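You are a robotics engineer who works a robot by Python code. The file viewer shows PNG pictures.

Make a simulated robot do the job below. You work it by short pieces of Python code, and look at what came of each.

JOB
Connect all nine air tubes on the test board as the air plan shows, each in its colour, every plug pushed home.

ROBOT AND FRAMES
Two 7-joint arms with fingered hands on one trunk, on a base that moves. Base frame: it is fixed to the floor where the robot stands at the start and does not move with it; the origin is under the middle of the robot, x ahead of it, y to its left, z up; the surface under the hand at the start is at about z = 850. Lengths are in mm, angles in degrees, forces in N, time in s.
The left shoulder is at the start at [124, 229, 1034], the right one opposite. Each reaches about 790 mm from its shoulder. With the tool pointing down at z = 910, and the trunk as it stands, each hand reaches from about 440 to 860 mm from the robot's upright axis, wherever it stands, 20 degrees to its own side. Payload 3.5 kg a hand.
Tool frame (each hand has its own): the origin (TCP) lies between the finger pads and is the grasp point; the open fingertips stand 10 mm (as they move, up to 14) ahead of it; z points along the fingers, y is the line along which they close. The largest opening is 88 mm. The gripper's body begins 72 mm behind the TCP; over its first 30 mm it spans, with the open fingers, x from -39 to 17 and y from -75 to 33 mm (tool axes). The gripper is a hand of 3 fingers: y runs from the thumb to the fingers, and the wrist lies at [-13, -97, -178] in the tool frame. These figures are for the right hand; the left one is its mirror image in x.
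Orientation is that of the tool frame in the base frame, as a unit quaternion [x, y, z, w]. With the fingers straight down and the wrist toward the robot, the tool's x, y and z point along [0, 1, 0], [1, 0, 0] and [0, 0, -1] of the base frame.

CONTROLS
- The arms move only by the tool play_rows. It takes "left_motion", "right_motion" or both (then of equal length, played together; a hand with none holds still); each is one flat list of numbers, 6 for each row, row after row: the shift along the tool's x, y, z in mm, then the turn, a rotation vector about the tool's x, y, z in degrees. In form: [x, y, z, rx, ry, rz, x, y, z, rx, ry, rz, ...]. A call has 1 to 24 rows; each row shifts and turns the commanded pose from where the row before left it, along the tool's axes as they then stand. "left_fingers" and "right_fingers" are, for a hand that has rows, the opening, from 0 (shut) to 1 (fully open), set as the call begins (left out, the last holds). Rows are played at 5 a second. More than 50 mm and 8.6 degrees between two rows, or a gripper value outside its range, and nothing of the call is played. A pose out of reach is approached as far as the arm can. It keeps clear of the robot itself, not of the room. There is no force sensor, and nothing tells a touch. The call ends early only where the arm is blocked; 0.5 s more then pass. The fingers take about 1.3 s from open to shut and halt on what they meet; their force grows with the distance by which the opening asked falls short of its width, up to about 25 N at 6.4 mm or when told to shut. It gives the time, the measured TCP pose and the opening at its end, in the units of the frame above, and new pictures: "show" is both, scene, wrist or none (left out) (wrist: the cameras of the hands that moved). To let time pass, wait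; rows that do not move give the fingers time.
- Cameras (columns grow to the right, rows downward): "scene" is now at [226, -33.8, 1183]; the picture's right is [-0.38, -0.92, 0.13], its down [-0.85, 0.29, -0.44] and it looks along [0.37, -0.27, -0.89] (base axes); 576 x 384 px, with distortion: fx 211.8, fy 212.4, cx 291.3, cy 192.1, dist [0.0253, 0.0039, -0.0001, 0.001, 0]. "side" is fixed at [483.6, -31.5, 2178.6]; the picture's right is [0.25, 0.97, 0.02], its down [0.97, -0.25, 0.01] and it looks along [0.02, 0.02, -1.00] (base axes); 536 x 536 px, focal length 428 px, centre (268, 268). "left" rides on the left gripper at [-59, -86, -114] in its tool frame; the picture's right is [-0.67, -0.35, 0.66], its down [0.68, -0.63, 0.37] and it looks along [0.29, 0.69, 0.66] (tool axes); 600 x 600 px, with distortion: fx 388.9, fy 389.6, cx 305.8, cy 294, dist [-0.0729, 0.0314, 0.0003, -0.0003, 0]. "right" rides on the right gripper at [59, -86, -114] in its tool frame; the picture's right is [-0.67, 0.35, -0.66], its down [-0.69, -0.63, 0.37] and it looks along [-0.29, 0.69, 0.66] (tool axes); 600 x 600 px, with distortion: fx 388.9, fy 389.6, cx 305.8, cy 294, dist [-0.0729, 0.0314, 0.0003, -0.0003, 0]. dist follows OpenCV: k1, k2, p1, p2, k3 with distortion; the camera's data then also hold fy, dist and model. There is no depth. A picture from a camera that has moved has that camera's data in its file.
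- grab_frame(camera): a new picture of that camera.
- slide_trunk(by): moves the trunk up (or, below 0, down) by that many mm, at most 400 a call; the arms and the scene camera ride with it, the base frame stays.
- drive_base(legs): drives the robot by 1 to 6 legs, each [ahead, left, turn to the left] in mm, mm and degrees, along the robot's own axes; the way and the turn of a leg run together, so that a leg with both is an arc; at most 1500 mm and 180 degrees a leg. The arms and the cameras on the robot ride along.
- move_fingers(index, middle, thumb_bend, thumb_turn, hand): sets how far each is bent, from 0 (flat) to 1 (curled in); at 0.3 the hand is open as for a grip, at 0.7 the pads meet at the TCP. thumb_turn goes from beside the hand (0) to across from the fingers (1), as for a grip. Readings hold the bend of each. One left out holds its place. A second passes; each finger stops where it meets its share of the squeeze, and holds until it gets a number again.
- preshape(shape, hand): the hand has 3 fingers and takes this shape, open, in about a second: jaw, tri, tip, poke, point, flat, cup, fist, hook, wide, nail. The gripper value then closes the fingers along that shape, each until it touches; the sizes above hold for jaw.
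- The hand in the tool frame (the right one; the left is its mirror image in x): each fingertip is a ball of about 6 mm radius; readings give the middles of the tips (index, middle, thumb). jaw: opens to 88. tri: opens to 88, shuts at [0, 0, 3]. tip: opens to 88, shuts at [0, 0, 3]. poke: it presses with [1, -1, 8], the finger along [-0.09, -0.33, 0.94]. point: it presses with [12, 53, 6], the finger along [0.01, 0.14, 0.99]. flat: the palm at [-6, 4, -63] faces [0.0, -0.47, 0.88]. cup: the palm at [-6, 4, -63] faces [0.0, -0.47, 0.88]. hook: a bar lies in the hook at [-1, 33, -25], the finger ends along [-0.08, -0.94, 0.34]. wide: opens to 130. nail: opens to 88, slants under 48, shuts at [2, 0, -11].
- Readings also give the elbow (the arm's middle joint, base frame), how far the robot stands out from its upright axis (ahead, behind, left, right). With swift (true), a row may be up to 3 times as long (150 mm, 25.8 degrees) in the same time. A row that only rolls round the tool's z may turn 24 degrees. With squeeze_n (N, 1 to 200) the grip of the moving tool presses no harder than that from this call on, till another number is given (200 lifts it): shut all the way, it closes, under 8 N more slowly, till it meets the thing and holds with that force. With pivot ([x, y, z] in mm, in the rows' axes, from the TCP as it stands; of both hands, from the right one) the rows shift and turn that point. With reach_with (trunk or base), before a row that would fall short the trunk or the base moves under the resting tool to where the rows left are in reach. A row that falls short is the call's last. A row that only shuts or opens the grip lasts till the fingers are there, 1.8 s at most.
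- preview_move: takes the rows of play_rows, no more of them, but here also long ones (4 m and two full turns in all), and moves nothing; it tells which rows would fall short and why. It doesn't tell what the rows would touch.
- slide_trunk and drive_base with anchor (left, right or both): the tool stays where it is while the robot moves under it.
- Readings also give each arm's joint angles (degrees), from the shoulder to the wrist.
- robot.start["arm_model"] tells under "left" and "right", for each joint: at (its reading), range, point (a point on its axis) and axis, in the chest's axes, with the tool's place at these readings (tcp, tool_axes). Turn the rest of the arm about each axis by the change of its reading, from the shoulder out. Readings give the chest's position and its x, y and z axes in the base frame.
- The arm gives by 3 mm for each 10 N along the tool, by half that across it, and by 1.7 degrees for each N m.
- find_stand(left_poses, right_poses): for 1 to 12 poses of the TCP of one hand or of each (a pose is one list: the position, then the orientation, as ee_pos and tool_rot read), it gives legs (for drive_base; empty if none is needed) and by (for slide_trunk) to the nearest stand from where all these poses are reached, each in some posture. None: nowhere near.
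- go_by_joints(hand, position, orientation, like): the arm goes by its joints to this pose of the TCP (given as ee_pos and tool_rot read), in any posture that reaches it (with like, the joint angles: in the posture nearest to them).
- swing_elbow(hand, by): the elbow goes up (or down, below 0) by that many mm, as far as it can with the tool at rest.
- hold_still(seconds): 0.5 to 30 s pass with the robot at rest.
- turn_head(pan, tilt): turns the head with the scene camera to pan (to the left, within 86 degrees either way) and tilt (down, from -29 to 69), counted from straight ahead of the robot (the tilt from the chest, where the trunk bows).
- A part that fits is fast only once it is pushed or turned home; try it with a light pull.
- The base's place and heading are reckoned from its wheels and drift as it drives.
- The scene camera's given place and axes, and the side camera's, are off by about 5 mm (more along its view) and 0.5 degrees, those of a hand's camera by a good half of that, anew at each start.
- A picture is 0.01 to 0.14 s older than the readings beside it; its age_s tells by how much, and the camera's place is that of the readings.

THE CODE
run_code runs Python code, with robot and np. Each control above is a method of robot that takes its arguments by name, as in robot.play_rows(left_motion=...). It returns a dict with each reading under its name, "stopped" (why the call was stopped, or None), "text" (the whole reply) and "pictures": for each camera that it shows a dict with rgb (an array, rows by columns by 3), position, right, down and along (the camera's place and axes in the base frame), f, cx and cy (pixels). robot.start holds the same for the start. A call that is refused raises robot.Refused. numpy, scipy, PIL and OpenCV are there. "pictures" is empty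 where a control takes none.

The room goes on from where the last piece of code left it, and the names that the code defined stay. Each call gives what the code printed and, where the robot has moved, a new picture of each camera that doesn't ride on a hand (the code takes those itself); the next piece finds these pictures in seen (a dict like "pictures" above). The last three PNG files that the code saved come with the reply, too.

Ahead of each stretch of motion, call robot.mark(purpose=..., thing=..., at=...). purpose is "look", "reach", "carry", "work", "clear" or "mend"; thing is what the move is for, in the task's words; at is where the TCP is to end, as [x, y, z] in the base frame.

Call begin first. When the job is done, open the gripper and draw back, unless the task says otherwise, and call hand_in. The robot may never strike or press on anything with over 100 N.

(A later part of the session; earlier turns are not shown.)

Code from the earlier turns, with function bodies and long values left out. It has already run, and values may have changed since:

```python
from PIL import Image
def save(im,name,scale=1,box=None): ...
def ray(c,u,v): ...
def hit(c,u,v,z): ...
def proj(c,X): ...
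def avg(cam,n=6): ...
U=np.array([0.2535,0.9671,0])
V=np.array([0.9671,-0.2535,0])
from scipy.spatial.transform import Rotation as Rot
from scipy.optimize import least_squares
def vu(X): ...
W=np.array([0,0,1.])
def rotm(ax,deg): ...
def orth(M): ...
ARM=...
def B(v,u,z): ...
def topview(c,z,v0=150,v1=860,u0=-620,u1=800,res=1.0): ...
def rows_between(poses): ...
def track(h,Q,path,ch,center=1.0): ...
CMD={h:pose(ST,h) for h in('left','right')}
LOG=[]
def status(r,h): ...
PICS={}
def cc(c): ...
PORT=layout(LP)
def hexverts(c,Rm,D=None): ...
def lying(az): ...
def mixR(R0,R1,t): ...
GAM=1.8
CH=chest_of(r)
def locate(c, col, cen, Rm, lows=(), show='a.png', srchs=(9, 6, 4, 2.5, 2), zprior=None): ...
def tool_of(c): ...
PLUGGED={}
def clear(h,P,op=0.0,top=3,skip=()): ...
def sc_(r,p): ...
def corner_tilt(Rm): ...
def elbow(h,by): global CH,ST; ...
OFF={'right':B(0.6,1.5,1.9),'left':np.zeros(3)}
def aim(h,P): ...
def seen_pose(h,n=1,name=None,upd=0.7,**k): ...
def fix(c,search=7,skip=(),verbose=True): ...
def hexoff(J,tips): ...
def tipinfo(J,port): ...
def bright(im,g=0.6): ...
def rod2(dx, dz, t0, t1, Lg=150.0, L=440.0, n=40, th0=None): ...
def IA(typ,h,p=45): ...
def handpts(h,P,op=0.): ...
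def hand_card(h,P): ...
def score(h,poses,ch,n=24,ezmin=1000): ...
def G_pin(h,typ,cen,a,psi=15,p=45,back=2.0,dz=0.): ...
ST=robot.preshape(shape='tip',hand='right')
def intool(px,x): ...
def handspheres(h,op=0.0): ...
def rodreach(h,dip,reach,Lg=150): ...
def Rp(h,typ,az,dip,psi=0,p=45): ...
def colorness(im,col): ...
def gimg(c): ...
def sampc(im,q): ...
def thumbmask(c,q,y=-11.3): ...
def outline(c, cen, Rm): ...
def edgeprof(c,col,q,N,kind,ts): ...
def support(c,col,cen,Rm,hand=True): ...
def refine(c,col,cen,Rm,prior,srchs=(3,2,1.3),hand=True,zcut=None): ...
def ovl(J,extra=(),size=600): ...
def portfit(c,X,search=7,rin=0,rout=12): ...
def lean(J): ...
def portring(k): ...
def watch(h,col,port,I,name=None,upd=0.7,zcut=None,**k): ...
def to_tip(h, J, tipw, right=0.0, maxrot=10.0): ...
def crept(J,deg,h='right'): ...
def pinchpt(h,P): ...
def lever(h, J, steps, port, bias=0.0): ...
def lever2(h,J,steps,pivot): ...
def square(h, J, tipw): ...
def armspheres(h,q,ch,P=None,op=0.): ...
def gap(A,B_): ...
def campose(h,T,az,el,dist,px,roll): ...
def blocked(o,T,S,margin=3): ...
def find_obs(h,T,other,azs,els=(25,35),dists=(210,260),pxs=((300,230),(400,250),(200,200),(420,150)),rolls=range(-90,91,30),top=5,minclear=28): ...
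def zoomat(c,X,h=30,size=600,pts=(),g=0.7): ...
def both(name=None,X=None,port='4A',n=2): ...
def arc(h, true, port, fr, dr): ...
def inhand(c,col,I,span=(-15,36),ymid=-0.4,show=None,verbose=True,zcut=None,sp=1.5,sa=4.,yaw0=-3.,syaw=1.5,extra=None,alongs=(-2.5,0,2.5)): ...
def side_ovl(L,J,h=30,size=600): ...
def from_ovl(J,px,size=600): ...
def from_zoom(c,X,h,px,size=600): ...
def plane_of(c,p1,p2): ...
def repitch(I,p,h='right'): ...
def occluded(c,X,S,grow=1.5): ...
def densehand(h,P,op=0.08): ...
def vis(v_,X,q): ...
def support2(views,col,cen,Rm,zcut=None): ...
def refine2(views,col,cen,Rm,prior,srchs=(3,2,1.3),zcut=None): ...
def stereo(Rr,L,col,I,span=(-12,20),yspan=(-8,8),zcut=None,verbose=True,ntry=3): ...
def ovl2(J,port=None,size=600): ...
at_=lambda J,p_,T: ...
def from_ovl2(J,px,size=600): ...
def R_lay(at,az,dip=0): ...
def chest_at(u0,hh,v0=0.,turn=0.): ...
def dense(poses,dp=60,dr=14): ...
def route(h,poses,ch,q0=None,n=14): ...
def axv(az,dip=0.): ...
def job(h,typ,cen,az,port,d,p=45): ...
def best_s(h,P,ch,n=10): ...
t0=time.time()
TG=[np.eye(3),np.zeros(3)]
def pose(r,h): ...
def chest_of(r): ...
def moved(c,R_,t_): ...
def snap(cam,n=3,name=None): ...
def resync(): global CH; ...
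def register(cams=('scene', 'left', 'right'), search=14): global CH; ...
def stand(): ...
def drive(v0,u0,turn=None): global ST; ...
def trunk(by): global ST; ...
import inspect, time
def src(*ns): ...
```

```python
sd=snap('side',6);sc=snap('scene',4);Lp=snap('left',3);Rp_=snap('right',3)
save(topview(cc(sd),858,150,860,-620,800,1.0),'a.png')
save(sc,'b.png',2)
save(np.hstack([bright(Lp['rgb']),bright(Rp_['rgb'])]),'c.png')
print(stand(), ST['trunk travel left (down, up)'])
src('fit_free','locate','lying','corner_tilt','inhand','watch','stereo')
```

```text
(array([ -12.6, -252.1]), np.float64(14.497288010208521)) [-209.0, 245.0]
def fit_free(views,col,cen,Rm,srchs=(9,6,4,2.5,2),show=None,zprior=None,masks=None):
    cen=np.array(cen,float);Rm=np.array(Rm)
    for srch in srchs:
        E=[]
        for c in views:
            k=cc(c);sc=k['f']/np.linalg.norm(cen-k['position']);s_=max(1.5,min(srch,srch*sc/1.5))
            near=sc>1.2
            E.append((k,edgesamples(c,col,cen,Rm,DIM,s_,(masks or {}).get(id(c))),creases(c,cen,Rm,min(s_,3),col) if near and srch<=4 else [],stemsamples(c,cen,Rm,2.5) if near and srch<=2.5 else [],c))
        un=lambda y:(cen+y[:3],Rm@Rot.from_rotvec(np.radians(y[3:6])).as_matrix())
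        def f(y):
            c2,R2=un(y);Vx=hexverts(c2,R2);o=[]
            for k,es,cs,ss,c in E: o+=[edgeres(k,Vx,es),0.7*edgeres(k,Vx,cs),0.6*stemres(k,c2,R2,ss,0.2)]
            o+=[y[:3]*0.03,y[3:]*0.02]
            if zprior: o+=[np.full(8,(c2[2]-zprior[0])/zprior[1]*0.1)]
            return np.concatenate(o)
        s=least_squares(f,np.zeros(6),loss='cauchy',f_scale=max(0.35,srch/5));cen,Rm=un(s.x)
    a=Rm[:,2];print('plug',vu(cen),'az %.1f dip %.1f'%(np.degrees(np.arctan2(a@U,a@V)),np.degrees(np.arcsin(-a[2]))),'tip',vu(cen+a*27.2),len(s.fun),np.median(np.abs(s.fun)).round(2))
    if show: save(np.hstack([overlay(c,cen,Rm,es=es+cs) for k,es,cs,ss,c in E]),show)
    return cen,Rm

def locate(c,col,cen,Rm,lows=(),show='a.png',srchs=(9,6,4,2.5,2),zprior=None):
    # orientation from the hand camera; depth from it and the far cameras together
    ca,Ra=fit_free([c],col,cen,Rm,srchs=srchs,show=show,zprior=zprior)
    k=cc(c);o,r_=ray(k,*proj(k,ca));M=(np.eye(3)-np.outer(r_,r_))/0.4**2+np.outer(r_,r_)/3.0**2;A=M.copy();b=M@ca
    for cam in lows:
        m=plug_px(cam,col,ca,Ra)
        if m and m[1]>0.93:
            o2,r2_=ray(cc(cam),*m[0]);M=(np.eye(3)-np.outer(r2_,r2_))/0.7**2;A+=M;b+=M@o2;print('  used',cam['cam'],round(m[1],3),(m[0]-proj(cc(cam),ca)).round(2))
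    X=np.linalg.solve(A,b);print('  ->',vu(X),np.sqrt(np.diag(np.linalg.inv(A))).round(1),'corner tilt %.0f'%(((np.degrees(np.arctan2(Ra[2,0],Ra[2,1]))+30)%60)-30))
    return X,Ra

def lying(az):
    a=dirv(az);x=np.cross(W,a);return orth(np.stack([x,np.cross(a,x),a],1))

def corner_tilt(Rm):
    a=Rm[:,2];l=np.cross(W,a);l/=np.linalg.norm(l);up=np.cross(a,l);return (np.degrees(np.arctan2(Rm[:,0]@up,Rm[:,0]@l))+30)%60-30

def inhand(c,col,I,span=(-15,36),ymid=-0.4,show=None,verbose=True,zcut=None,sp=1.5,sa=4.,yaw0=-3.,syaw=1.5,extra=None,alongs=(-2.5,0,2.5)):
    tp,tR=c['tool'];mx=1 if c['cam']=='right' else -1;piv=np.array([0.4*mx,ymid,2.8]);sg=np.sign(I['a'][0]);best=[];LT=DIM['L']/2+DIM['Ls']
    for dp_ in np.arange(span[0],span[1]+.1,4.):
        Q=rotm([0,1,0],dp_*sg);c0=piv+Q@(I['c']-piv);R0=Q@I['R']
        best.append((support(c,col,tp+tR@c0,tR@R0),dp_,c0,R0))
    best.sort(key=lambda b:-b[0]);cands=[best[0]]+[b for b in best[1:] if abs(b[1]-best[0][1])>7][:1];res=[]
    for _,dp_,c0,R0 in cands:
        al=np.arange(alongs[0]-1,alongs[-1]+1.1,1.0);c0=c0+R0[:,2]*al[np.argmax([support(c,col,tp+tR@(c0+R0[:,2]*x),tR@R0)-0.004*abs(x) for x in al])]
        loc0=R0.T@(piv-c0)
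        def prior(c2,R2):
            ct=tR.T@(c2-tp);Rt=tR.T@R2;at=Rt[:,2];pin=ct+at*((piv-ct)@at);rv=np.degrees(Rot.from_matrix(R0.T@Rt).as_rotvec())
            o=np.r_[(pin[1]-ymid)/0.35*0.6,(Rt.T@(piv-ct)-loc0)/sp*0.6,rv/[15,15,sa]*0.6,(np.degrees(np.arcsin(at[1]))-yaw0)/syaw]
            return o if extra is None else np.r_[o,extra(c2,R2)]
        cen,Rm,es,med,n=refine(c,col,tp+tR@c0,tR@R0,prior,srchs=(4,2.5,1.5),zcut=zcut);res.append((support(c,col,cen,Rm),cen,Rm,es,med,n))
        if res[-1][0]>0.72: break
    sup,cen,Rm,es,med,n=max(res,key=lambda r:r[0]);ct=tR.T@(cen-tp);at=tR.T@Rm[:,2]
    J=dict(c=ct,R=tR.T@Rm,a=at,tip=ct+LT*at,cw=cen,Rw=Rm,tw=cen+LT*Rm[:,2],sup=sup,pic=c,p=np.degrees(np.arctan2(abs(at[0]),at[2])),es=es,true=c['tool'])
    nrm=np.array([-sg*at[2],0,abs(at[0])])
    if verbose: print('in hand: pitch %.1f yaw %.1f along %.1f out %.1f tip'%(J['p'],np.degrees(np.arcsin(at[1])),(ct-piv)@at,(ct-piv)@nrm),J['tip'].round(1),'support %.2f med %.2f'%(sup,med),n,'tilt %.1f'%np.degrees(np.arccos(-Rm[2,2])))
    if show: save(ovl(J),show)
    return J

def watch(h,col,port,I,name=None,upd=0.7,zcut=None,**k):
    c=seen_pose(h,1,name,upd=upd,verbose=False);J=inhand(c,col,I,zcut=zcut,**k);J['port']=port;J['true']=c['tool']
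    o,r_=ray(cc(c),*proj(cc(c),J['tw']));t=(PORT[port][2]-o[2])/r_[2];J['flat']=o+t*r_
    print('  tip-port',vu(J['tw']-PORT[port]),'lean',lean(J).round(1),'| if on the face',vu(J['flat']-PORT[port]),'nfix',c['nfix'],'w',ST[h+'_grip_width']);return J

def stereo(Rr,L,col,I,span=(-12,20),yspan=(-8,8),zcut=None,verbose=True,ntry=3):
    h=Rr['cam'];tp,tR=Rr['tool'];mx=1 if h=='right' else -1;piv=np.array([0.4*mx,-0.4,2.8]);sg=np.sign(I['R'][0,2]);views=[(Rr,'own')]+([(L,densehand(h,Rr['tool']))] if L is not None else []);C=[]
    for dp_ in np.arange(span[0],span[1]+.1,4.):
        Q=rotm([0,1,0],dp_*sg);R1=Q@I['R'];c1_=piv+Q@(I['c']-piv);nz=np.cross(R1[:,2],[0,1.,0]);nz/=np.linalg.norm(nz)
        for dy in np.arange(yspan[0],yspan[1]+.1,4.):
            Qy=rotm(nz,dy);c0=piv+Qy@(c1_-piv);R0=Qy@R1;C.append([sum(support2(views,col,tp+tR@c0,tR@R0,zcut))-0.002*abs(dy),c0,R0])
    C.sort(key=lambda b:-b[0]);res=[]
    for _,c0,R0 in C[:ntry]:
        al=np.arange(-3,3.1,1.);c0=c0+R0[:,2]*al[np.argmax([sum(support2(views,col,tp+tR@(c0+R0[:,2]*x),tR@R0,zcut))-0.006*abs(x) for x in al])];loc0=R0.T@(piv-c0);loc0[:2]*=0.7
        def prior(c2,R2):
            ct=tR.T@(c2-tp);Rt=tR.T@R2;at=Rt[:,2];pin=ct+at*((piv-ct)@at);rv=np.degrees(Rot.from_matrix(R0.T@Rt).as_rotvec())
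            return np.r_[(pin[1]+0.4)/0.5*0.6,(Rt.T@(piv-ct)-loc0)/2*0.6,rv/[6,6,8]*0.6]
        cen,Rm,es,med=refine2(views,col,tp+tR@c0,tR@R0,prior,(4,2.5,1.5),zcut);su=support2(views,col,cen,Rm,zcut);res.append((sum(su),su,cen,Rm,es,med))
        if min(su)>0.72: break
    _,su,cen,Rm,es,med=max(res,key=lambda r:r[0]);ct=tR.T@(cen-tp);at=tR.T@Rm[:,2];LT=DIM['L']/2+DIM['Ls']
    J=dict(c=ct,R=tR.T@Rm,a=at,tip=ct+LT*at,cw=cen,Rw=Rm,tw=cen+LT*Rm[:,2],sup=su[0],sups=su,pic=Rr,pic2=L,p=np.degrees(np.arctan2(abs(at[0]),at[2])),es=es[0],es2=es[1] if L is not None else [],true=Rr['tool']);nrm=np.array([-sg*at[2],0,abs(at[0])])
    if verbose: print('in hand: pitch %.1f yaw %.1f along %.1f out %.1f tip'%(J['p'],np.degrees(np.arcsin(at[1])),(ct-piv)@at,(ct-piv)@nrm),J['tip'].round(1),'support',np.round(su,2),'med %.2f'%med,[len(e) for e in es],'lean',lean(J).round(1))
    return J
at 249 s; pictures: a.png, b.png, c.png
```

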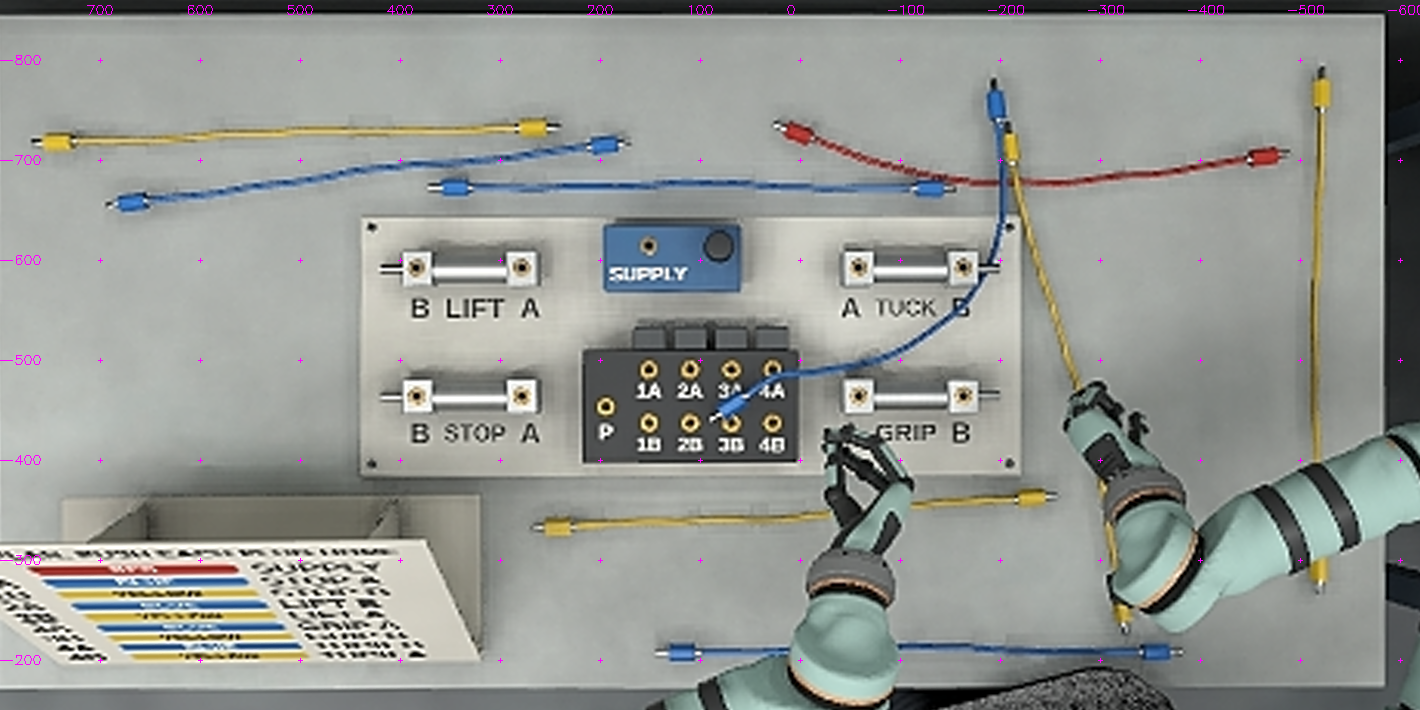

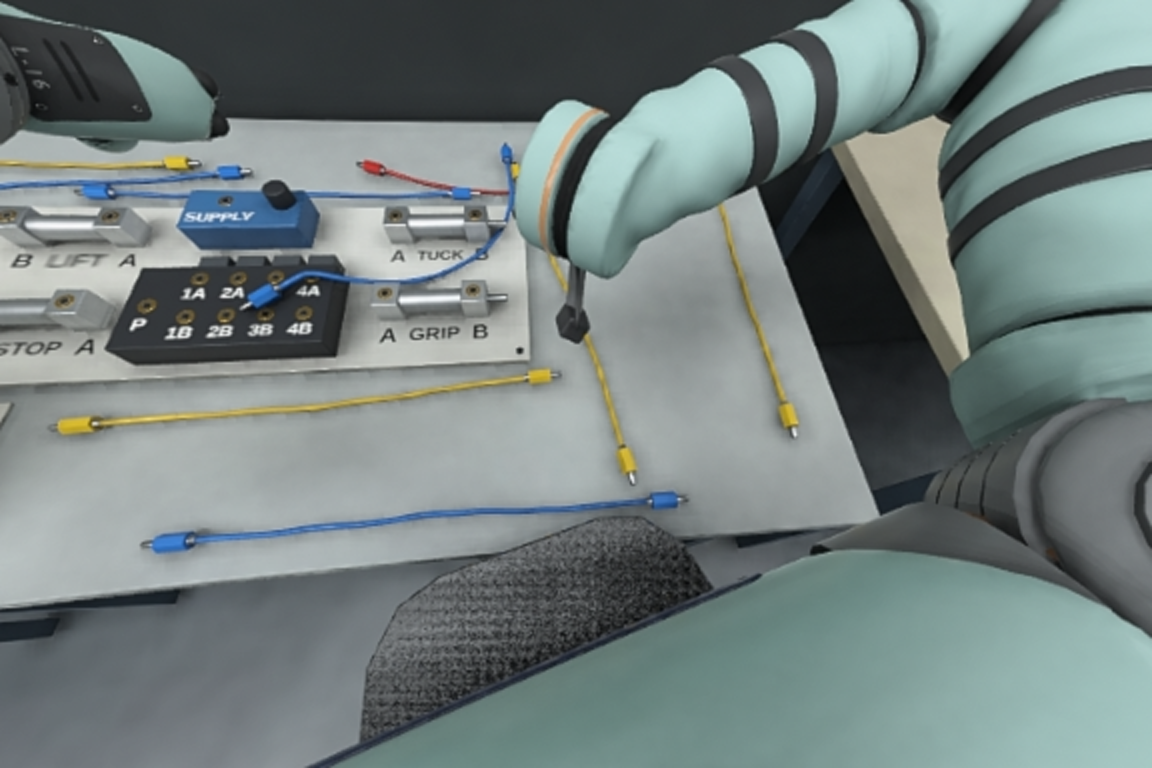

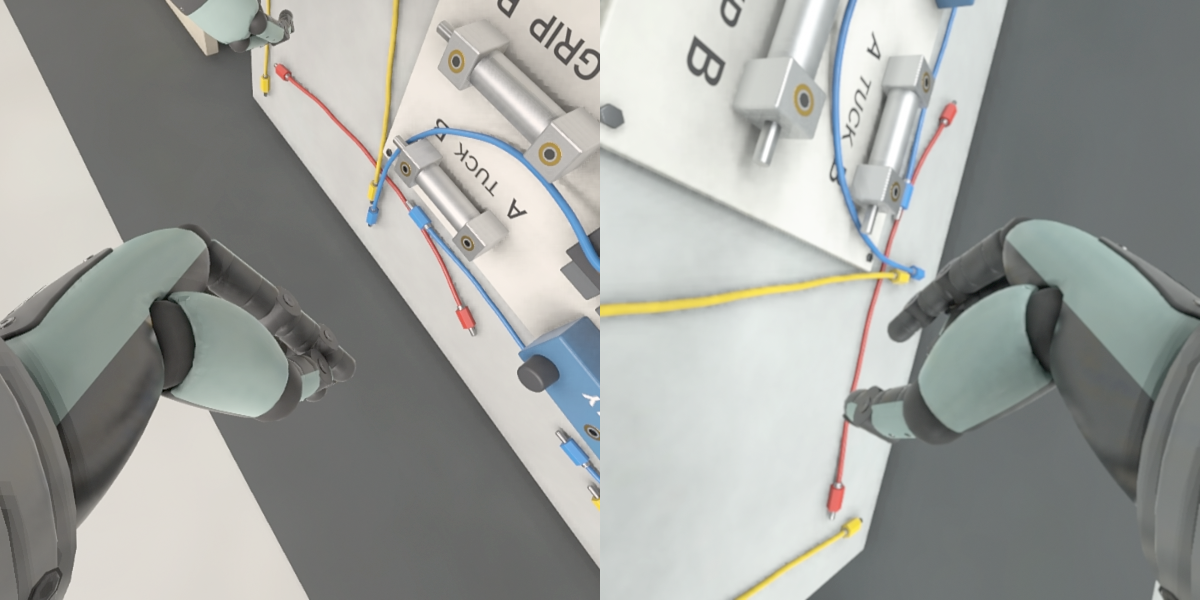

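```python
HS=('left','right')
def mixP(a,b,t): return (a[0]*(1-t)+b[0]*t,mixR(a[1],b[1],t))
def smooth2(WP,dp=40,dr=8,blend=0.35,endslow=True):
    D={}
    for h,wps in WP.items():
        d=[wps[0]];T=np.linspace(0,1,20)[1:]
        for i in range(1,len(wps)):
            if i<len(wps)-1 and blend>0:
                a=mixP(wps[i],wps[i-1],blend);b=mixP(wps[i],wps[i+1],blend);s0=d[-1]
                d+=[mixP(s0,a,t) for t in T]+[mixP(mixP(a,wps[i],t),mixP(wps[i],b,t),t) for t in T]
            else: s0=d[-1];d+=[mixP(s0,wps[i],t) for t in T]
        D[h]=d
    ds=np.max([[max(np.linalg.norm(a[0]-b[0])/dp,np.degrees(Rot.from_matrix(a[1].T@b[1]).magnitude())/dr,1e-9) for a,b in zip(d[:-1],d[1:])] for d in D.values()],0)
    s=np.r_[0,np.cumsum(ds)];L=s[-1]
    if endslow and L>2: n=int(np.ceil(L+1));w=np.ones(n);w[0]=w[-1]=0.5
    else: n=int(max(1,np.ceil(L-1e-6)));w=np.ones(n)
    out={h:[d[0]] for h,d in D.items()}
    for x in np.cumsum(w)/w.sum()*L:
        j=max(min(np.searchsorted(s,x-1e-9),len(s)-1),1);t=float(np.clip((x-s[j-1])/(s[j]-s[j-1]),0,1))
        for h,d in D.items(): out[h].append(mixP(d[j-1],d[j],t))
    return out
def true_(h,P): return (P[0]+OFF[h],P[1])
def opn(h): return min(1,ST[h+'_grip_width']/88)
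def plan2(L=None,R=None,ops={},start=None,q0=None,ch=None,verbose=True,skip=(),**k):
    # L,R: lists of true poses. Returns the rows' poses and the worst margins
    W_={h:w for h,w in(('left',L),('right',R)) if w};n=max(len(w) for w in W_.values());ch=ch or CH
    start=start or {h:true_(h,CMD[h]) for h in HS};q0=q0 or {h:ST[h+'_joint angles'] for h in HS}
    P=smooth2({h:[start[h]]+list(w)+[w[-1]]*(n-len(w)) for h,w in W_.items()},**k);m=len(next(iter(P.values())));info={};Q={}
    for h in HS:
        if h in P:
            T=track(h,q0[h],P[h][1:],ch);Q[h]=T['hist'][:,0];op=ops.get(h,opn(h))
            cl=[clear(h,p_,op,1,skip)[0] for p_ in P[h][1:]];j=int(np.argmin([c_[1] for c_ in cl]))
            info[h]=dict(err=round(T['err'][0],1),mg=round(T['mg'][0]),ez=round(T['ez'][0]),card=round(min(T['card'][0],min(hand_card(h,p_) for p_ in P[h]))),self=round(T['self'][0]),clear=cl[j]+(j+1,),q=T['Q'][0].round().astype(int).tolist())
        else: Q[h]=np.tile(q0[h],(m,1))
    g=[gap(*[armspheres(h,Q[h][i],ch,P[h][i] if h in P else start[h],ops.get(h,opn(h))) for h in HS]) for i in range(m)]
    info['gap']=(round(min(g)),int(np.argmin(g)));info['rows']=m-1
    if verbose:
        for k_,v_ in info.items(): print('  ',k_,v_)
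    return P,info,{h:Q[h][-1] for h in HS}
def play2(P,fingers={},squeeze=None,hold=0,quiet=False):
    global ST,CH
    P={h:[CMD[h]]+[aim(h,p_) for p_ in pp[1:]]+[aim(h,pp[-1])]*hold for h,pp in P.items()}
    while len(next(iter(P.values())))>1:
        kw={h+'_motion':rows_between(pp[:25]) for h,pp in P.items()};kw.update({h+'_fingers':float(f) for h,f in fingers.items()})
        if squeeze is not None: kw['squeeze_n']=squeeze
        r=robot.play_rows(**kw);ST=r;CH=chest_of(r);LOG.append(r['text']);fingers={}
        for h in P: CMD[h]=P[h][:25][-1];P[h]=P[h][24:]
        if r['stopped'] or 'short' in r['text']:
            print(r['text'])
            for h in P: status(r,h);p_,R_=pose(r,h);CMD[h]=(p_-OFF[h],R_)
            raise RuntimeError('stopped')
    if not quiet:
        for h in P: status(r,h)
    return r
def go2(L=None,R=None,fingers={},squeeze=None,hold=0,minclear=-1.5,mingap=12,ezmin=945,quiet=False,**k):
    P,info,_=plan2(L,R,ops={h:max(f,0.12) for h,f in fingers.items()},verbose=False,**k)
    ok=info['gap'][0]>=mingap and all(info[h]['err']<2.5 and info[h]['ez']>ezmin and info[h]['card']>15 and info[h]['clear'][1]>minclear for h in P)
    assert ok,info
    return play2(P,fingers,squeeze,hold,quiet)
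def up(P,z,v=0,u=0): return (P[0]+B(v,u,z),P[1])
cL,aL=B(455,68,904),axv(120,0);cR,aR=B(755,-193,858.5),axv(0)
GL=G_pin('left','A',cL,aL,12,45,2,-1);GR=G_pin('right','A',cR,aR,12,45,2,-1)
for h,G in(('left',GL),('right',GR)): print(h,vu(G[0]),clear(h,G,0.27,5))
P,info,q1=plan2([up(GL,120),up(GL,45)],[up(mixP(CMD['right'],GR,0.7),110),up(GR,45)],ops=dict(left=.3,right=.3))
```

```text
left [457.2  65.2 904.9] [('index/manifold', -3.8), ('thumb/manifold', 5.0), ('middle/manifold', 22.9), ('index/coils', 24.7), ('index/board', 31.4)]
right [ 751.  -192.2  859.4] [('index/table', -3.8), ('thumb/table', 5.0), ('middle/table', 22.9), ('camera/table', 44.4), ('palm/table', 45.7)]
   left {'err': np.float64(0.0), 'mg': 10, 'ez': 1229, 'card': 189, 'self': 93, 'clear': ('index/manifold', 41.0, 16), 'q': [114, 38, -109, 90, 117, -118, 107]}
   right {'err': np.float64(0.0), 'mg': 10, 'ez': 1082, 'card': 535, 'self': 108, 'clear': ('index/table', 41.0, 16), 'q': [82, 33, -65, 51, 82, -46, -46]}
   gap (104, 11)
   rows 16
at 249 s; pictures: none, as the robot has not moved
```

```python
for k_,c in PICS.items():
    if c.get('cam')=='right' and 'tool' in c:
        tp,tR=c['tool'];T_=tp+np.array(c['tips'])@tR.T
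        if T_[:,2].min()<866 or k_.startswith('g'): print(k_,'pinch',vu(pinchpt('right',c['tool'])),'psi %.1f'%np.degrees(np.arcsin(-tR[2,1])),'tipz',T_[:,2].round(1),'tips',np.array(c['tips']).round(1).tolist())
print(list(PICS))
```

```text
r3 pinch [ 289.  -250.8  863.3] psi -5.9 tipz [868.7 859.7 860.6] tips [[5.5, 26.6, 4.1], [-9.0, 28.5, 2.7], [0.2, -28.7, 2.2]]
r4 pinch [ 292.5 -251.6  863.5] psi -5.8 tipz [868.4 858.2 866.6] tips [[5.4, 9.0, 2.2], [-9.9, 14.1, 2.1], [2.9, -6.7, 0.0]]
r7 pinch [ 287.7 -259.6  862.2] psi 0.2 tipz [862.9 888.4 862.6] tips [[1.6, 16.7, 2.9], [-6.8, -2.4, -41.5], [-0.2, -20.3, 1.7]]
r8 pinch [ 290.  -259.   858.3] psi 0.1 tipz [857.9 884.  859. ] tips [[0.2, 24.0, 3.2], [-6.6, -3.5, -40.6], [1.2, -22.9, 2.7]]
r9 pinch [ 290.2 -259.1  858.2] psi 0.1 tipz [857.3 883.9 859. ] tips [[0.0, 17.4, 3.6], [-6.6, -3.5, -40.6], [1.4, -17.2, 2.7]]
r10 pinch [ 289.5 -261.3  858.2] psi 0.2 tipz [858.  886.8 857.5] tips [[0.2, 12.1, 2.8], [-6.0, -2.8, -44.1], [0.0, -14.3, 3.5]]
r16 pinch [ 260.1 -245.5  862.5] psi -5.9 tipz [866.3 860.9 861.3] tips [[5.3, 21.3, 3.1], [-9.0, 22.1, 3.2], [0.4, -21.7, 1.8]]
r17 pinch [ 260.5 -245.4  860.1] psi -5.9 tipz [862.3 857.9 858.9] tips [[4.7, 9.7, 3.3], [-8.8, 12.6, 2.9], [-0.4, -12.7, 2.4]]
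r28 pinch [376.2 -91.  869.9] psi 25.8 tipz [862.2 903.4 878.2] tips [[1.2, 17.0, 3.3], [-7.0, -3.1, -39.4], [-0.2, -19.4, 2.5]]
r29 pinch [379.  -91.2 867.9] psi 25.7 tipz [862.6 904.1 873. ] tips [[0.9, 11.6, 3.1], [-7.1, -2.6, -43.0], [0.0, -11.2, 2.1]]
r34 pinch [ 300.1 -110.7  866.4] psi 3.6 tipz [868.4 859.4 868.2] tips [[5.1, 16.0, 2.7], [-8.9, 18.1, 2.7], [-0.3, -21.9, 1.7]]
r35 pinch [ 300.9 -110.4  864.7] psi 3.5 tipz [866.1 856.9 865.1] tips [[5.3, 18.3, 3.6], [-8.7, 16.9, 4.1], [0.7, -8.0, 3.1]]
r36 pinch [ 299.1 -109.9  867.5] psi 3.5 tipz [868.9 857.  866.4] tips [[5.3, 18.3, 3.6], [-10.5, 13.5, 6.3], [-1.8, -8.6, 3.1]]
r42 pinch [338.8 -88.9 866. ] psi 16.9 tipz [859.9 899.  872.5] tips [[0.4, 18.2, 3.6], [-6.7, -3.0, -39.7], [0.2, -21.0, 2.0]]
r43 pinch [333.3 -88.7 862.3] psi 17.1 tipz [857.1 895.3 869.1] tips [[0.5, 16.7, 3.0], [-6.7, -3.0, -39.7], [0.1, -19.0, 1.0]]
m3 pinch [310.7 -74.8 863.3] psi -21.3 tipz [870.1 867.7 857.7] tips [[4.7, 18.5, 4.3], [-8.6, 18.6, 2.4], [-0.1, -16.5, 2.3]]
m4 pinch [310.  -73.5 863.6] psi -21.3 tipz [867.4 864.9 860.3] tips [[4.8, 10.1, 4.4], [-8.7, 11.3, 2.9], [1.1, -11.2, 2.4]]
p3 pinch [353.9  10.5 862.1] psi 11.6 tipz [858.7 891.8 865.6] tips [[0.0, 16.8, 2.5], [-7.6, -2.2, -39.3], [0.3, -18.9, 3.0]]
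p4 pinch [354.4  10.9 862. ] psi 11.7 tipz [859.1 895.1 863.9] tips [[1.2, 10.6, 4.2], [-7.6, -3.6, -43.1], [0.3, -10.8, 3.0]]
['r1', 'l1', 's1', 'r2', 'r3', 'r4', 'r5', 'r6', 'r7', 'r8', 'r9', 'r10', 'r11', 'r12', 'r13', 'sd1', 'l2', 'r14', 'r15', 'sd2', 'r16', 'r17', 'r18', 'r19', 'r20', 'sd3', 's3', 'r21', 'sd4', 's4', 'r22', 'r23', 'r24', 'sd5', 's5', 'r25', 'sd6', 's6', 'r26', 'r27', 'r28', 'r29', 'r30', 'r31', 'r32', 'r33', 'sd7', 's7', 'r34', 'r35', 'r36', 'r37', 'r38', 'r39', 'sd8', 's8', 'r40', 'r41', 'sd9', 's9', 'r42', 'r43', 'l3', 'l3b', 'l3c', 'm1', 'm2', 'm3', 'm4', 'm5', 'm6', 'n1', 'n2', 'n3', 'n4', 'n5', 'n6', 'n5scene', 'n5side', 'n7', 'p1', 'p2', 'p3', 'p4', 'p5', 'q1', 'q2', 'q3', 'q4', 'q5', 'q6', 'q7', 'q8', 'q9', 'q10', 'L1', 'q11', 'q12', 'q13', 'q14', 'q15', 'q16', 'q17', 'q18']
at 249 s; pictures: none, as the robot has not moved
```

```python
print(ARM['left']['rng'].tolist())
GL=G_pin('left','A',cL,aL,9,45,2,0.3);GR=G_pin('right','A',cR,aR,9,45,2,0.3)
def prev2(P):
    kw={}
    for h,pp in P.items():
        pp=[CMD[h]]+[aim(h,x) for x in pp[1:]];n=len(pp)-1
        if n>24: pp=[pp[int(round(i))] for i in np.linspace(0,n,25)]
        kw[h+'_motion']=rows_between(pp)
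    t=robot.preview_move(**kw)['text'].split('\n')[0];print(t);return 'every row is in reach' in t
wl,wr=[up(GL,120),up(GL,40)],[up(mixP(true_('right',CMD['right']),GR,0.7),110),up(GR,40)]
P,info,q1=plan2(wl+[GL],wr+[GR],ops=dict(left=.3,right=.3))
if prev2(P):
    robot.mark(purpose='reach',thing='both plugs of the blue tube',at=[float(x) for x in TG[0].T@(GR[0]-TG[1])])
    ST=robot.preshape(shape='tip',hand='left')
    go2(wl,wr,fingers=dict(left=.3,right=.3))
    register()
    l1=seen_pose('left',2);r1=seen_pose('right',2)
    save(np.hstack([bright(l1['rgb']),bright(r1['rgb'])]),'a.png')
```

```text
[[-66.0, 170.0], [-23.0, 147.0], [-147.0, 147.0], [2.0, 144.0], [-164.0, 164.0], [-164.0, 164.0], [-172.0, 172.0]]
   left {'err': np.float64(0.0), 'mg': 10, 'ez': 1201, 'card': 188, 'self': 93, 'clear': ('index/manifold', -1.7, 17), 'q': [109, 36, -110, 90, 111, -116, 112]}
   right {'err': np.float64(0.0), 'mg': 10, 'ez': 1057, 'card': 535, 'self': 108, 'clear': ('index/table', -1.7, 17), 'q': [78, 31, -65, 48, 82, -38, -52]}
   gap (108, 11)
   rows 17
every row is in reach
left vu [458.6  65.7 945.4] meas-cmd(vu) [0.9 1.  0.9] rot [ 0.   0.2 -0.3] w 25.0 q [ 112   39 -108   92  115 -121  113] elbow [ 274.3  108.6 1224. ] t 253.3 stopped: None
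right vu [ 752.5 -191.8  898.3] meas-cmd(vu) [ 1.5  1.3 -0.1] rot [-0.1 -0.2  0.3] w 25.0 q [ 80  34 -62  54  80 -43 -46] elbow [ 419.9 -462.7 1074.2] t 253.3 stopped: None
drift [-0.8 -0.3] turn 0.10 {'scene': 0, 'left': 7, 'right': 0} med 0.16
fix by 1A 1B 2A 3A 3B 4B P [ 0.  -0.5  0.4] [-0.01  0.05  0.03] rms px 0.12
true [457.   64.4 945.4] true-cmd [0.1 0.1 0.9]
true [ 752.4 -191.3  900.3] true-cmd [1.7 1.7 2. ]
at 253 s; pictures: scene, side, a.png
```

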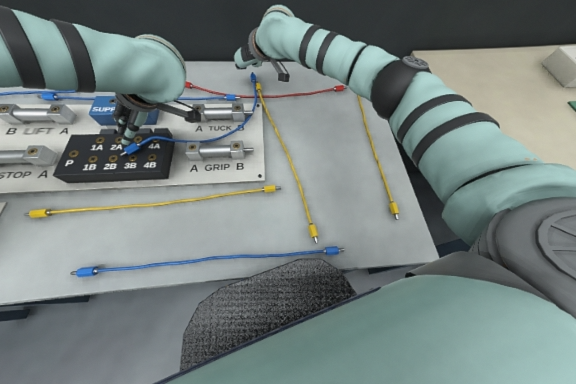

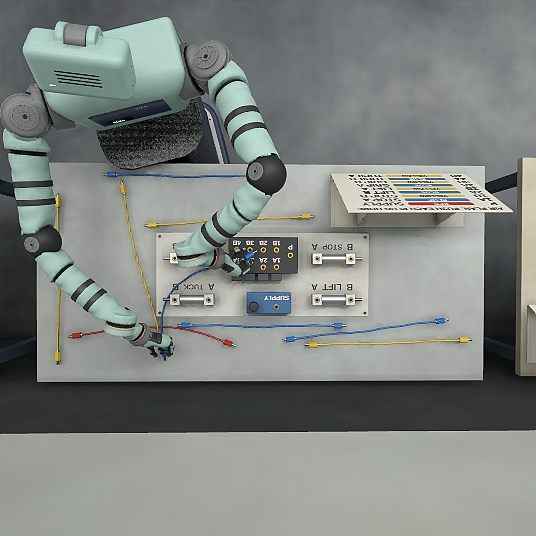

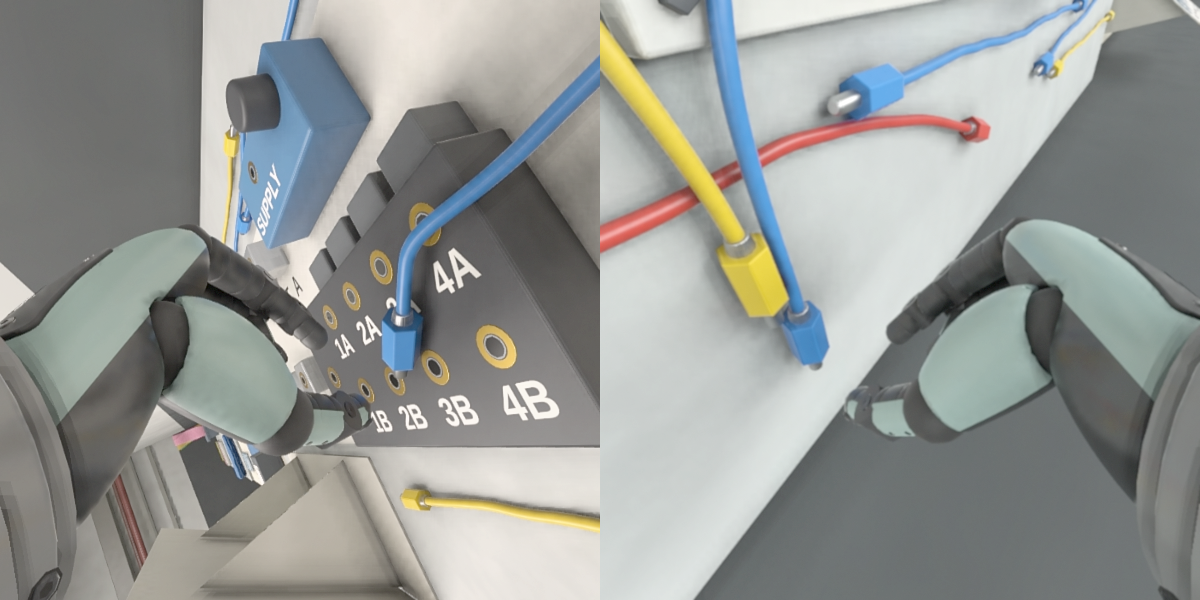

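```python
sd=snap('side',5);sc=snap('scene',5)
def initpx(c,px,z): return hit(cc(c),px[0],px[1],z)
c0=initpx(l1,(402,343),904.5);print(vu(c0))
best=[]
for roll in(0,20,40):
    X,Ra=locate(l1,'b',c0,lying(128)@rotm([0,0,1],roll),lows=(sc,sd),show='a%d.png'%roll);best.append((support2([(l1,None)],'b',X,Ra)[0],X,Ra,roll))
print([(round(b[0],2),b[3]) for b in best]);_,XL,RL,rl=max(best,key=lambda b:b[0])
c0=initpx(r1,(205,335),858.5);print(vu(c0));best=[]
for roll in(0,20,40):
    X,Ra=locate(r1,'b',c0,lying(0)@rotm([0,0,1],roll),lows=(sc,sd),show='b%d.png'%roll,zprior=(859,1.0));best.append((support2([(r1,None)],'b',X,Ra)[0],X,Ra,roll))
print([(round(b[0],2),b[3]) for b in best]);_,XR,RR,rr=max(best,key=lambda b:b[0])
save(np.hstack([np.array(Image.open('a%d.png'%rl)),np.array(Image.open('b%d.png'%rr))]),'c.png')
import os
for r_ in(0,20,40): os.remove('a%d.png'%r_);os.remove('b%d.png'%r_)
```

```text
[453.8  71.4 904.5]
plug [455.6  91.7 893.6] az 136.4 dip -3.3 tip [436.  110.4 895.2] 67 0.09
  used scene 0.958 [ 6.29 -4.31]
  -> [455.9  73.  904.9] [0.5 0.9 0.7] corner tilt -7
plug [455.5  92.  893.5] az 134.9 dip -2.0 tip [436.3 111.2 894.4] 64 0.09
  used scene 0.954 [ 6.31 -4.34]
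  -> [455.9  73.2 904.8] [0.5 0.9 0.7] corner tilt -7
plug [453.9 103.8 887.8] az 122.5 dip 8.4 tip [439.4 126.5 883.8] 47 0.12
  -> [453.9 103.8 887.8] [0.8 2.5 1.6] corner tilt 8
[(np.float64(0.71), 0), (np.float64(0.71), 20), (np.float64(0.75), 40)]
[ 756.8 -193.1  858.5]
plug [ 751.8 -195.1  861.8] az 4.6 dip 2.7 tip [ 778.9 -192.9  860.5] 69 0.08
  -> [ 751.8 -195.1  861.8] [2.4 0.8 1.7] corner tilt -14
plug [ 751.8 -195.1  861.8] az 4.6 dip 2.8 tip [ 778.9 -192.9  860.5] 68 0.07
  -> [ 751.8 -195.1  861.8] [2.4 0.8 1.7] corner tilt -14
plug [ 751.8 -195.1  861.8] az 4.6 dip 2.8 tip [ 778.9 -192.9  860.5] 69 0.07
  -> [ 751.8 -195.1  861.8] [2.4 0.8 1.7] corner tilt -14
[(np.float64(0.87), 0), (np.float64(0.87), 20), (np.float64(0.86), 40)]
at 253 s; pictures: c.png
```

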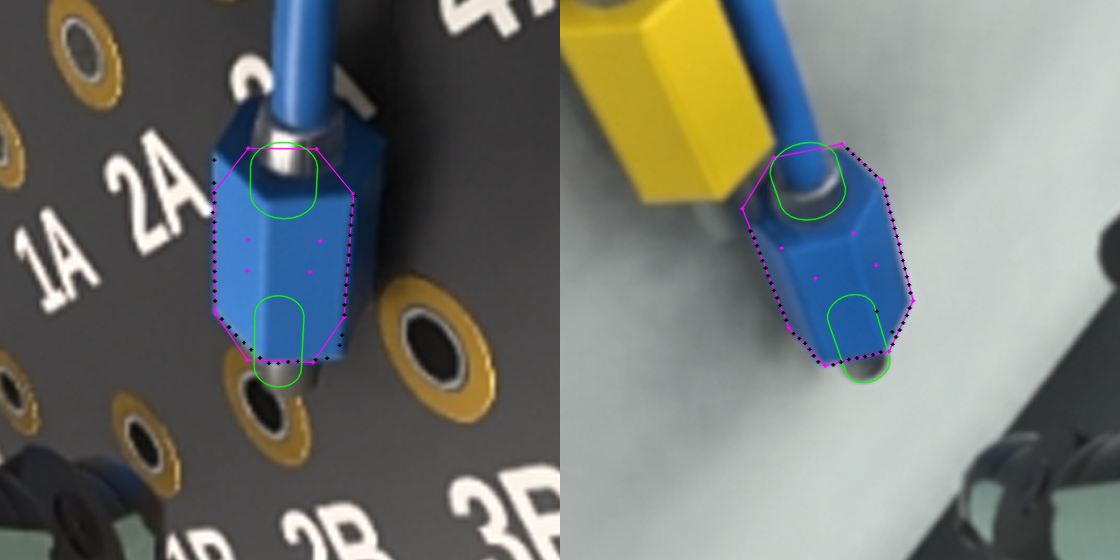

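```python
def lyfit(c,col,cen,az,z,sz=0.7,sdip=3.,others=(),rolls=(0,20,-20),dazs=(0,),mask=None,verbose=True):
    # a lying plug from a hand camera (and others), with its height as a prior
    views=[(c,mask)]+[(o,None) for o in others];res=[];k=cc(c);o,r_=ray(k,*proj(k,cen));cen=o+r_*(z-o[2])/r_[2]
    e1=np.array(k['right']);e2=np.array(k['down'])
    for da in dazs:
      for roll in rolls:
        R0=lying(az+da)@rotm([0,0,1],roll);g=np.arange(-3,3.1,1.5);C=[cen+e1*x+e2*y for x in g for y in g]
        c0=C[int(np.argmax([support2(views[:1],col,x,R0)[0] for x in C]))]
        prior=lambda c2,R2:np.r_[(c2[2]-z)/sz*0.6,np.degrees(R2[2,2])/sdip*0.6,np.degrees(Rot.from_matrix(R0.T@R2).as_rotvec())/25*0.6]
        c1,R1,es,med=refine2(views,col,c0,R0,prior,(4,2.5,1.5,1.2));res.append((sum(support2(views,col,c1,R1))-med*0.3,c1,R1,es,med))
    su,c1,R1,es,med=max(res,key=lambda r:r[0]);a=R1[:,2]
    if verbose: print('plug',vu(c1),'az %.1f dip %.1f corner %.0f'%(np.degrees(np.arctan2(a@U,a@V)),np.degrees(np.arcsin(-a[2])),corner_tilt(R1)),'support',[round(float(r[0]),2) for r in res],'med %.2f'%med)
    return dict(cw=c1,Rw=R1,pic=c,es=es[0],a=a,sup=su)
PL=lyfit(l1,'b',B(455.9,73,904.8),132,904.5,1.0,dazs=(0,-10))
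PR=lyfit(r1,'b',XR,4,860,1.5)
save(np.hstack([ovl(PL),ovl(PR)]),'a.png')
save(np.hstack([zoomat(sc,PL['cw'],20,500,[(hexverts(PL['cw'],PL['Rw'])[i],(255,0,255)) for i in range(12)]),zoomat(sd,PL['cw'],20,500,[(hexverts(PL['cw'],PL['Rw'])[i],(255,0,255)) for i in range(12)]),zoomat(sc,PR['cw'],20,500,[(hexverts(PR['cw'],PR['Rw'])[i],(255,0,255)) for i in range(12)])]),'b.png')
```

```text
plug [456.1  74.3 903.1] az 132.7 dip -2.8 corner -6 support [0.59, 0.56, 0.65, 0.5, 0.48, 0.64] med 0.40
plug [ 751.8 -195.2  861.9] az 5.0 dip 3.8 corner -13 support [0.83, 0.82, 0.83] med 0.11
at 253 s; pictures: a.png, b.png
```

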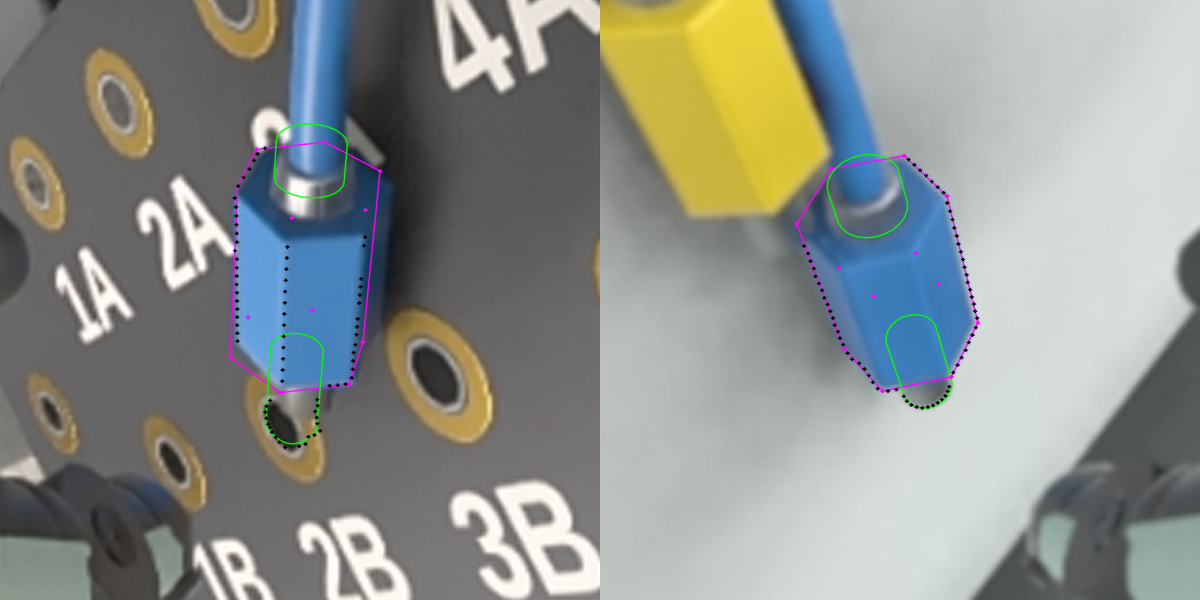

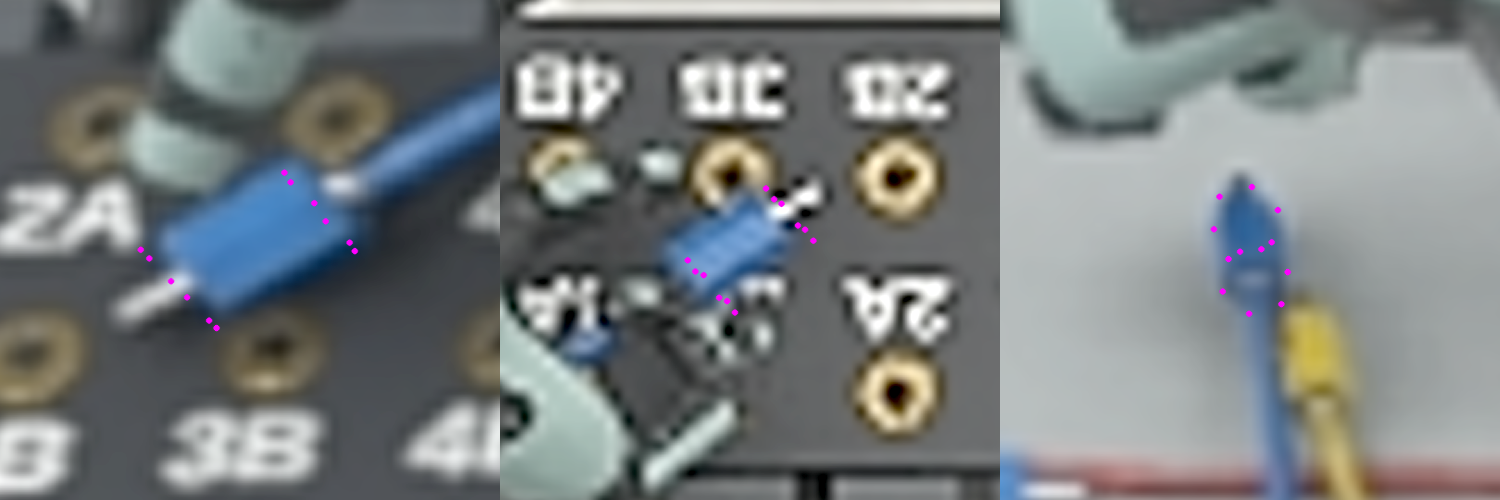

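```python
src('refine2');print(GAM)
def normpic(c,col):
    if '_n'+col not in c:
        d={k_:v_ for k_,v_ in c.items() if not k_.startswith('_')};im=np.array(c['rgb']).astype(np.float32);r,g,b=im[...,0],im[...,1],im[...,2]
        n={'y':((r+g)/2-b)/((r+g)/2+b+25),'b':(b-r)/(b+r+25),'r':(r-(g+b)/2)/(r+(g+b)/2+25)}[col]
        d['_k'+col]=(np.clip(n,0,0.42)*260).astype(np.float32);c['_n'+col]=d
    return c['_n'+col]
def lyfit(c,col,cen,az,z,sz=0.7,sdip=3.,others=(),rolls=(0,20,-20),dazs=(0,),mask=None,verbose=True,span=4.5):
    # a lying plug from a hand camera (and others), with its height as a prior
    views=[(c,mask)]+[(o,None) for o in others];nv=[(normpic(x,col),m_) for x,m_ in views];res=[];k=cc(c);o,r_=ray(k,*proj(k,cen));cen=o+r_*(z-o[2])/r_[2]
    e1=np.array(k['right']);e2=np.array(k['down'])
    for da in dazs:
      for roll in rolls:
        R0=lying(az+da)@rotm([0,0,1],roll);g=np.arange(-span,span+.1,1.5);C=[cen+e1*x+e2*y for x in g for y in g]
        c0=C[int(np.argmax([support2(nv[:1],col,x,R0)[0] for x in C]))]
        prior=lambda c2,R2:np.r_[(c2[2]-z)/sz*0.6,np.degrees(R2[2,2])/sdip*0.6,np.degrees(Rot.from_matrix(R0.T@R2).as_rotvec())/25*0.6]
        c1,R1,es,med=refine2(nv,col,c0,R0,prior,(5,3,2));su=sum(support2(nv,col,c1,R1))
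        c1,R1,es,med=refine2(views,col,c1,R1,prior,(1.5,1.2));res.append((su-med*0.3,c1,R1,es,med))
    su,c1,R1,es,med=max(res,key=lambda r:r[0]);a=R1[:,2]
    if verbose: print('plug',vu(c1),'az %.1f dip %.1f corner %.0f'%(np.degrees(np.arctan2(a@U,a@V)),np.degrees(np.arcsin(-a[2])),corner_tilt(R1)),'support',[round(float(r[0]),2) for r in res],'med %.2f'%med)
    return dict(cw=c1,Rw=R1,pic=c,es=es[0],a=a,sup=su)
PL=lyfit(l1,'b',B(455.9,70,904.8),124,905,1.5,sdip=8,dazs=(0,))
save(np.hstack([ovl(PL),ovl(PR)]),'a.png')
vx=lambda P_:[(hexverts(P_['cw'],P_['Rw'])[i],(255,0,255)) for i in range(12)]
save(np.hstack([zoomat(sc,PL['cw'],20,500,vx(PL)),zoomat(sd,PL['cw'],20,500,vx(PL)),zoomat(sc,PR['cw'],20,500,vx(PR))]),'b.png')
```

```text
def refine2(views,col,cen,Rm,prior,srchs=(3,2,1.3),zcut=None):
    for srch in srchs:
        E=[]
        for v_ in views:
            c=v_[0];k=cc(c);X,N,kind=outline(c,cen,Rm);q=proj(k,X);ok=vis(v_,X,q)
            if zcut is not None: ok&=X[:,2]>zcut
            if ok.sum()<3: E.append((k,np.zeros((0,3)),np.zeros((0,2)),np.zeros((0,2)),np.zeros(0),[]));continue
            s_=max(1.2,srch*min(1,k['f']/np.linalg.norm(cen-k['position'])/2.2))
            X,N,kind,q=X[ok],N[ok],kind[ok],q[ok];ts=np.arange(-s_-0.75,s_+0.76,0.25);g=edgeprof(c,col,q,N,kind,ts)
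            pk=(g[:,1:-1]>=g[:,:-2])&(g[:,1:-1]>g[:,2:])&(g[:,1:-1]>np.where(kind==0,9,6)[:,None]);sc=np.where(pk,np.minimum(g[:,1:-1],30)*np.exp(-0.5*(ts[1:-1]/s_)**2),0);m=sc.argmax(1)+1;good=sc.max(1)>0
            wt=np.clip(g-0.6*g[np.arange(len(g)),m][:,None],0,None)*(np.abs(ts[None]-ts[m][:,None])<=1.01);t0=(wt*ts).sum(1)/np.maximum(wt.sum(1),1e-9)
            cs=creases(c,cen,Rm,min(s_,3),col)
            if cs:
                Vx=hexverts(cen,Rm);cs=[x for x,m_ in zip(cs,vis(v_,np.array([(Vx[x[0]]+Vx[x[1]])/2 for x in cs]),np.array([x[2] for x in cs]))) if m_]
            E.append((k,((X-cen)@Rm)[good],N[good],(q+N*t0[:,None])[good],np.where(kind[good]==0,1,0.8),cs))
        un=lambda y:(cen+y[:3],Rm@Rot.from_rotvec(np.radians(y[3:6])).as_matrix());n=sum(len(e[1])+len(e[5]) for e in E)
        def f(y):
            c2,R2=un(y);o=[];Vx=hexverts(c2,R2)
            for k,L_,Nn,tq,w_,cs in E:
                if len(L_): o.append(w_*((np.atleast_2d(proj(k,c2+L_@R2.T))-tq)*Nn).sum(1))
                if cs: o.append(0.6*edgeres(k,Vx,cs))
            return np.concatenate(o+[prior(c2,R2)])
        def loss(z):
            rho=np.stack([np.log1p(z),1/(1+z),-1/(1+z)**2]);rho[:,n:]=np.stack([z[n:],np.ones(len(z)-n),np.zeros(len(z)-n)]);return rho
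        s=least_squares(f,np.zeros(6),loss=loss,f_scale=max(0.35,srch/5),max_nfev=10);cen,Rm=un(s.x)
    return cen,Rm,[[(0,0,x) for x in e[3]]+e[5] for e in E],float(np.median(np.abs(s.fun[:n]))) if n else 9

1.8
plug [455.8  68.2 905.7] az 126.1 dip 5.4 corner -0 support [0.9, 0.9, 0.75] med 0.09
at 253 s; pictures: a.png, b.png
```

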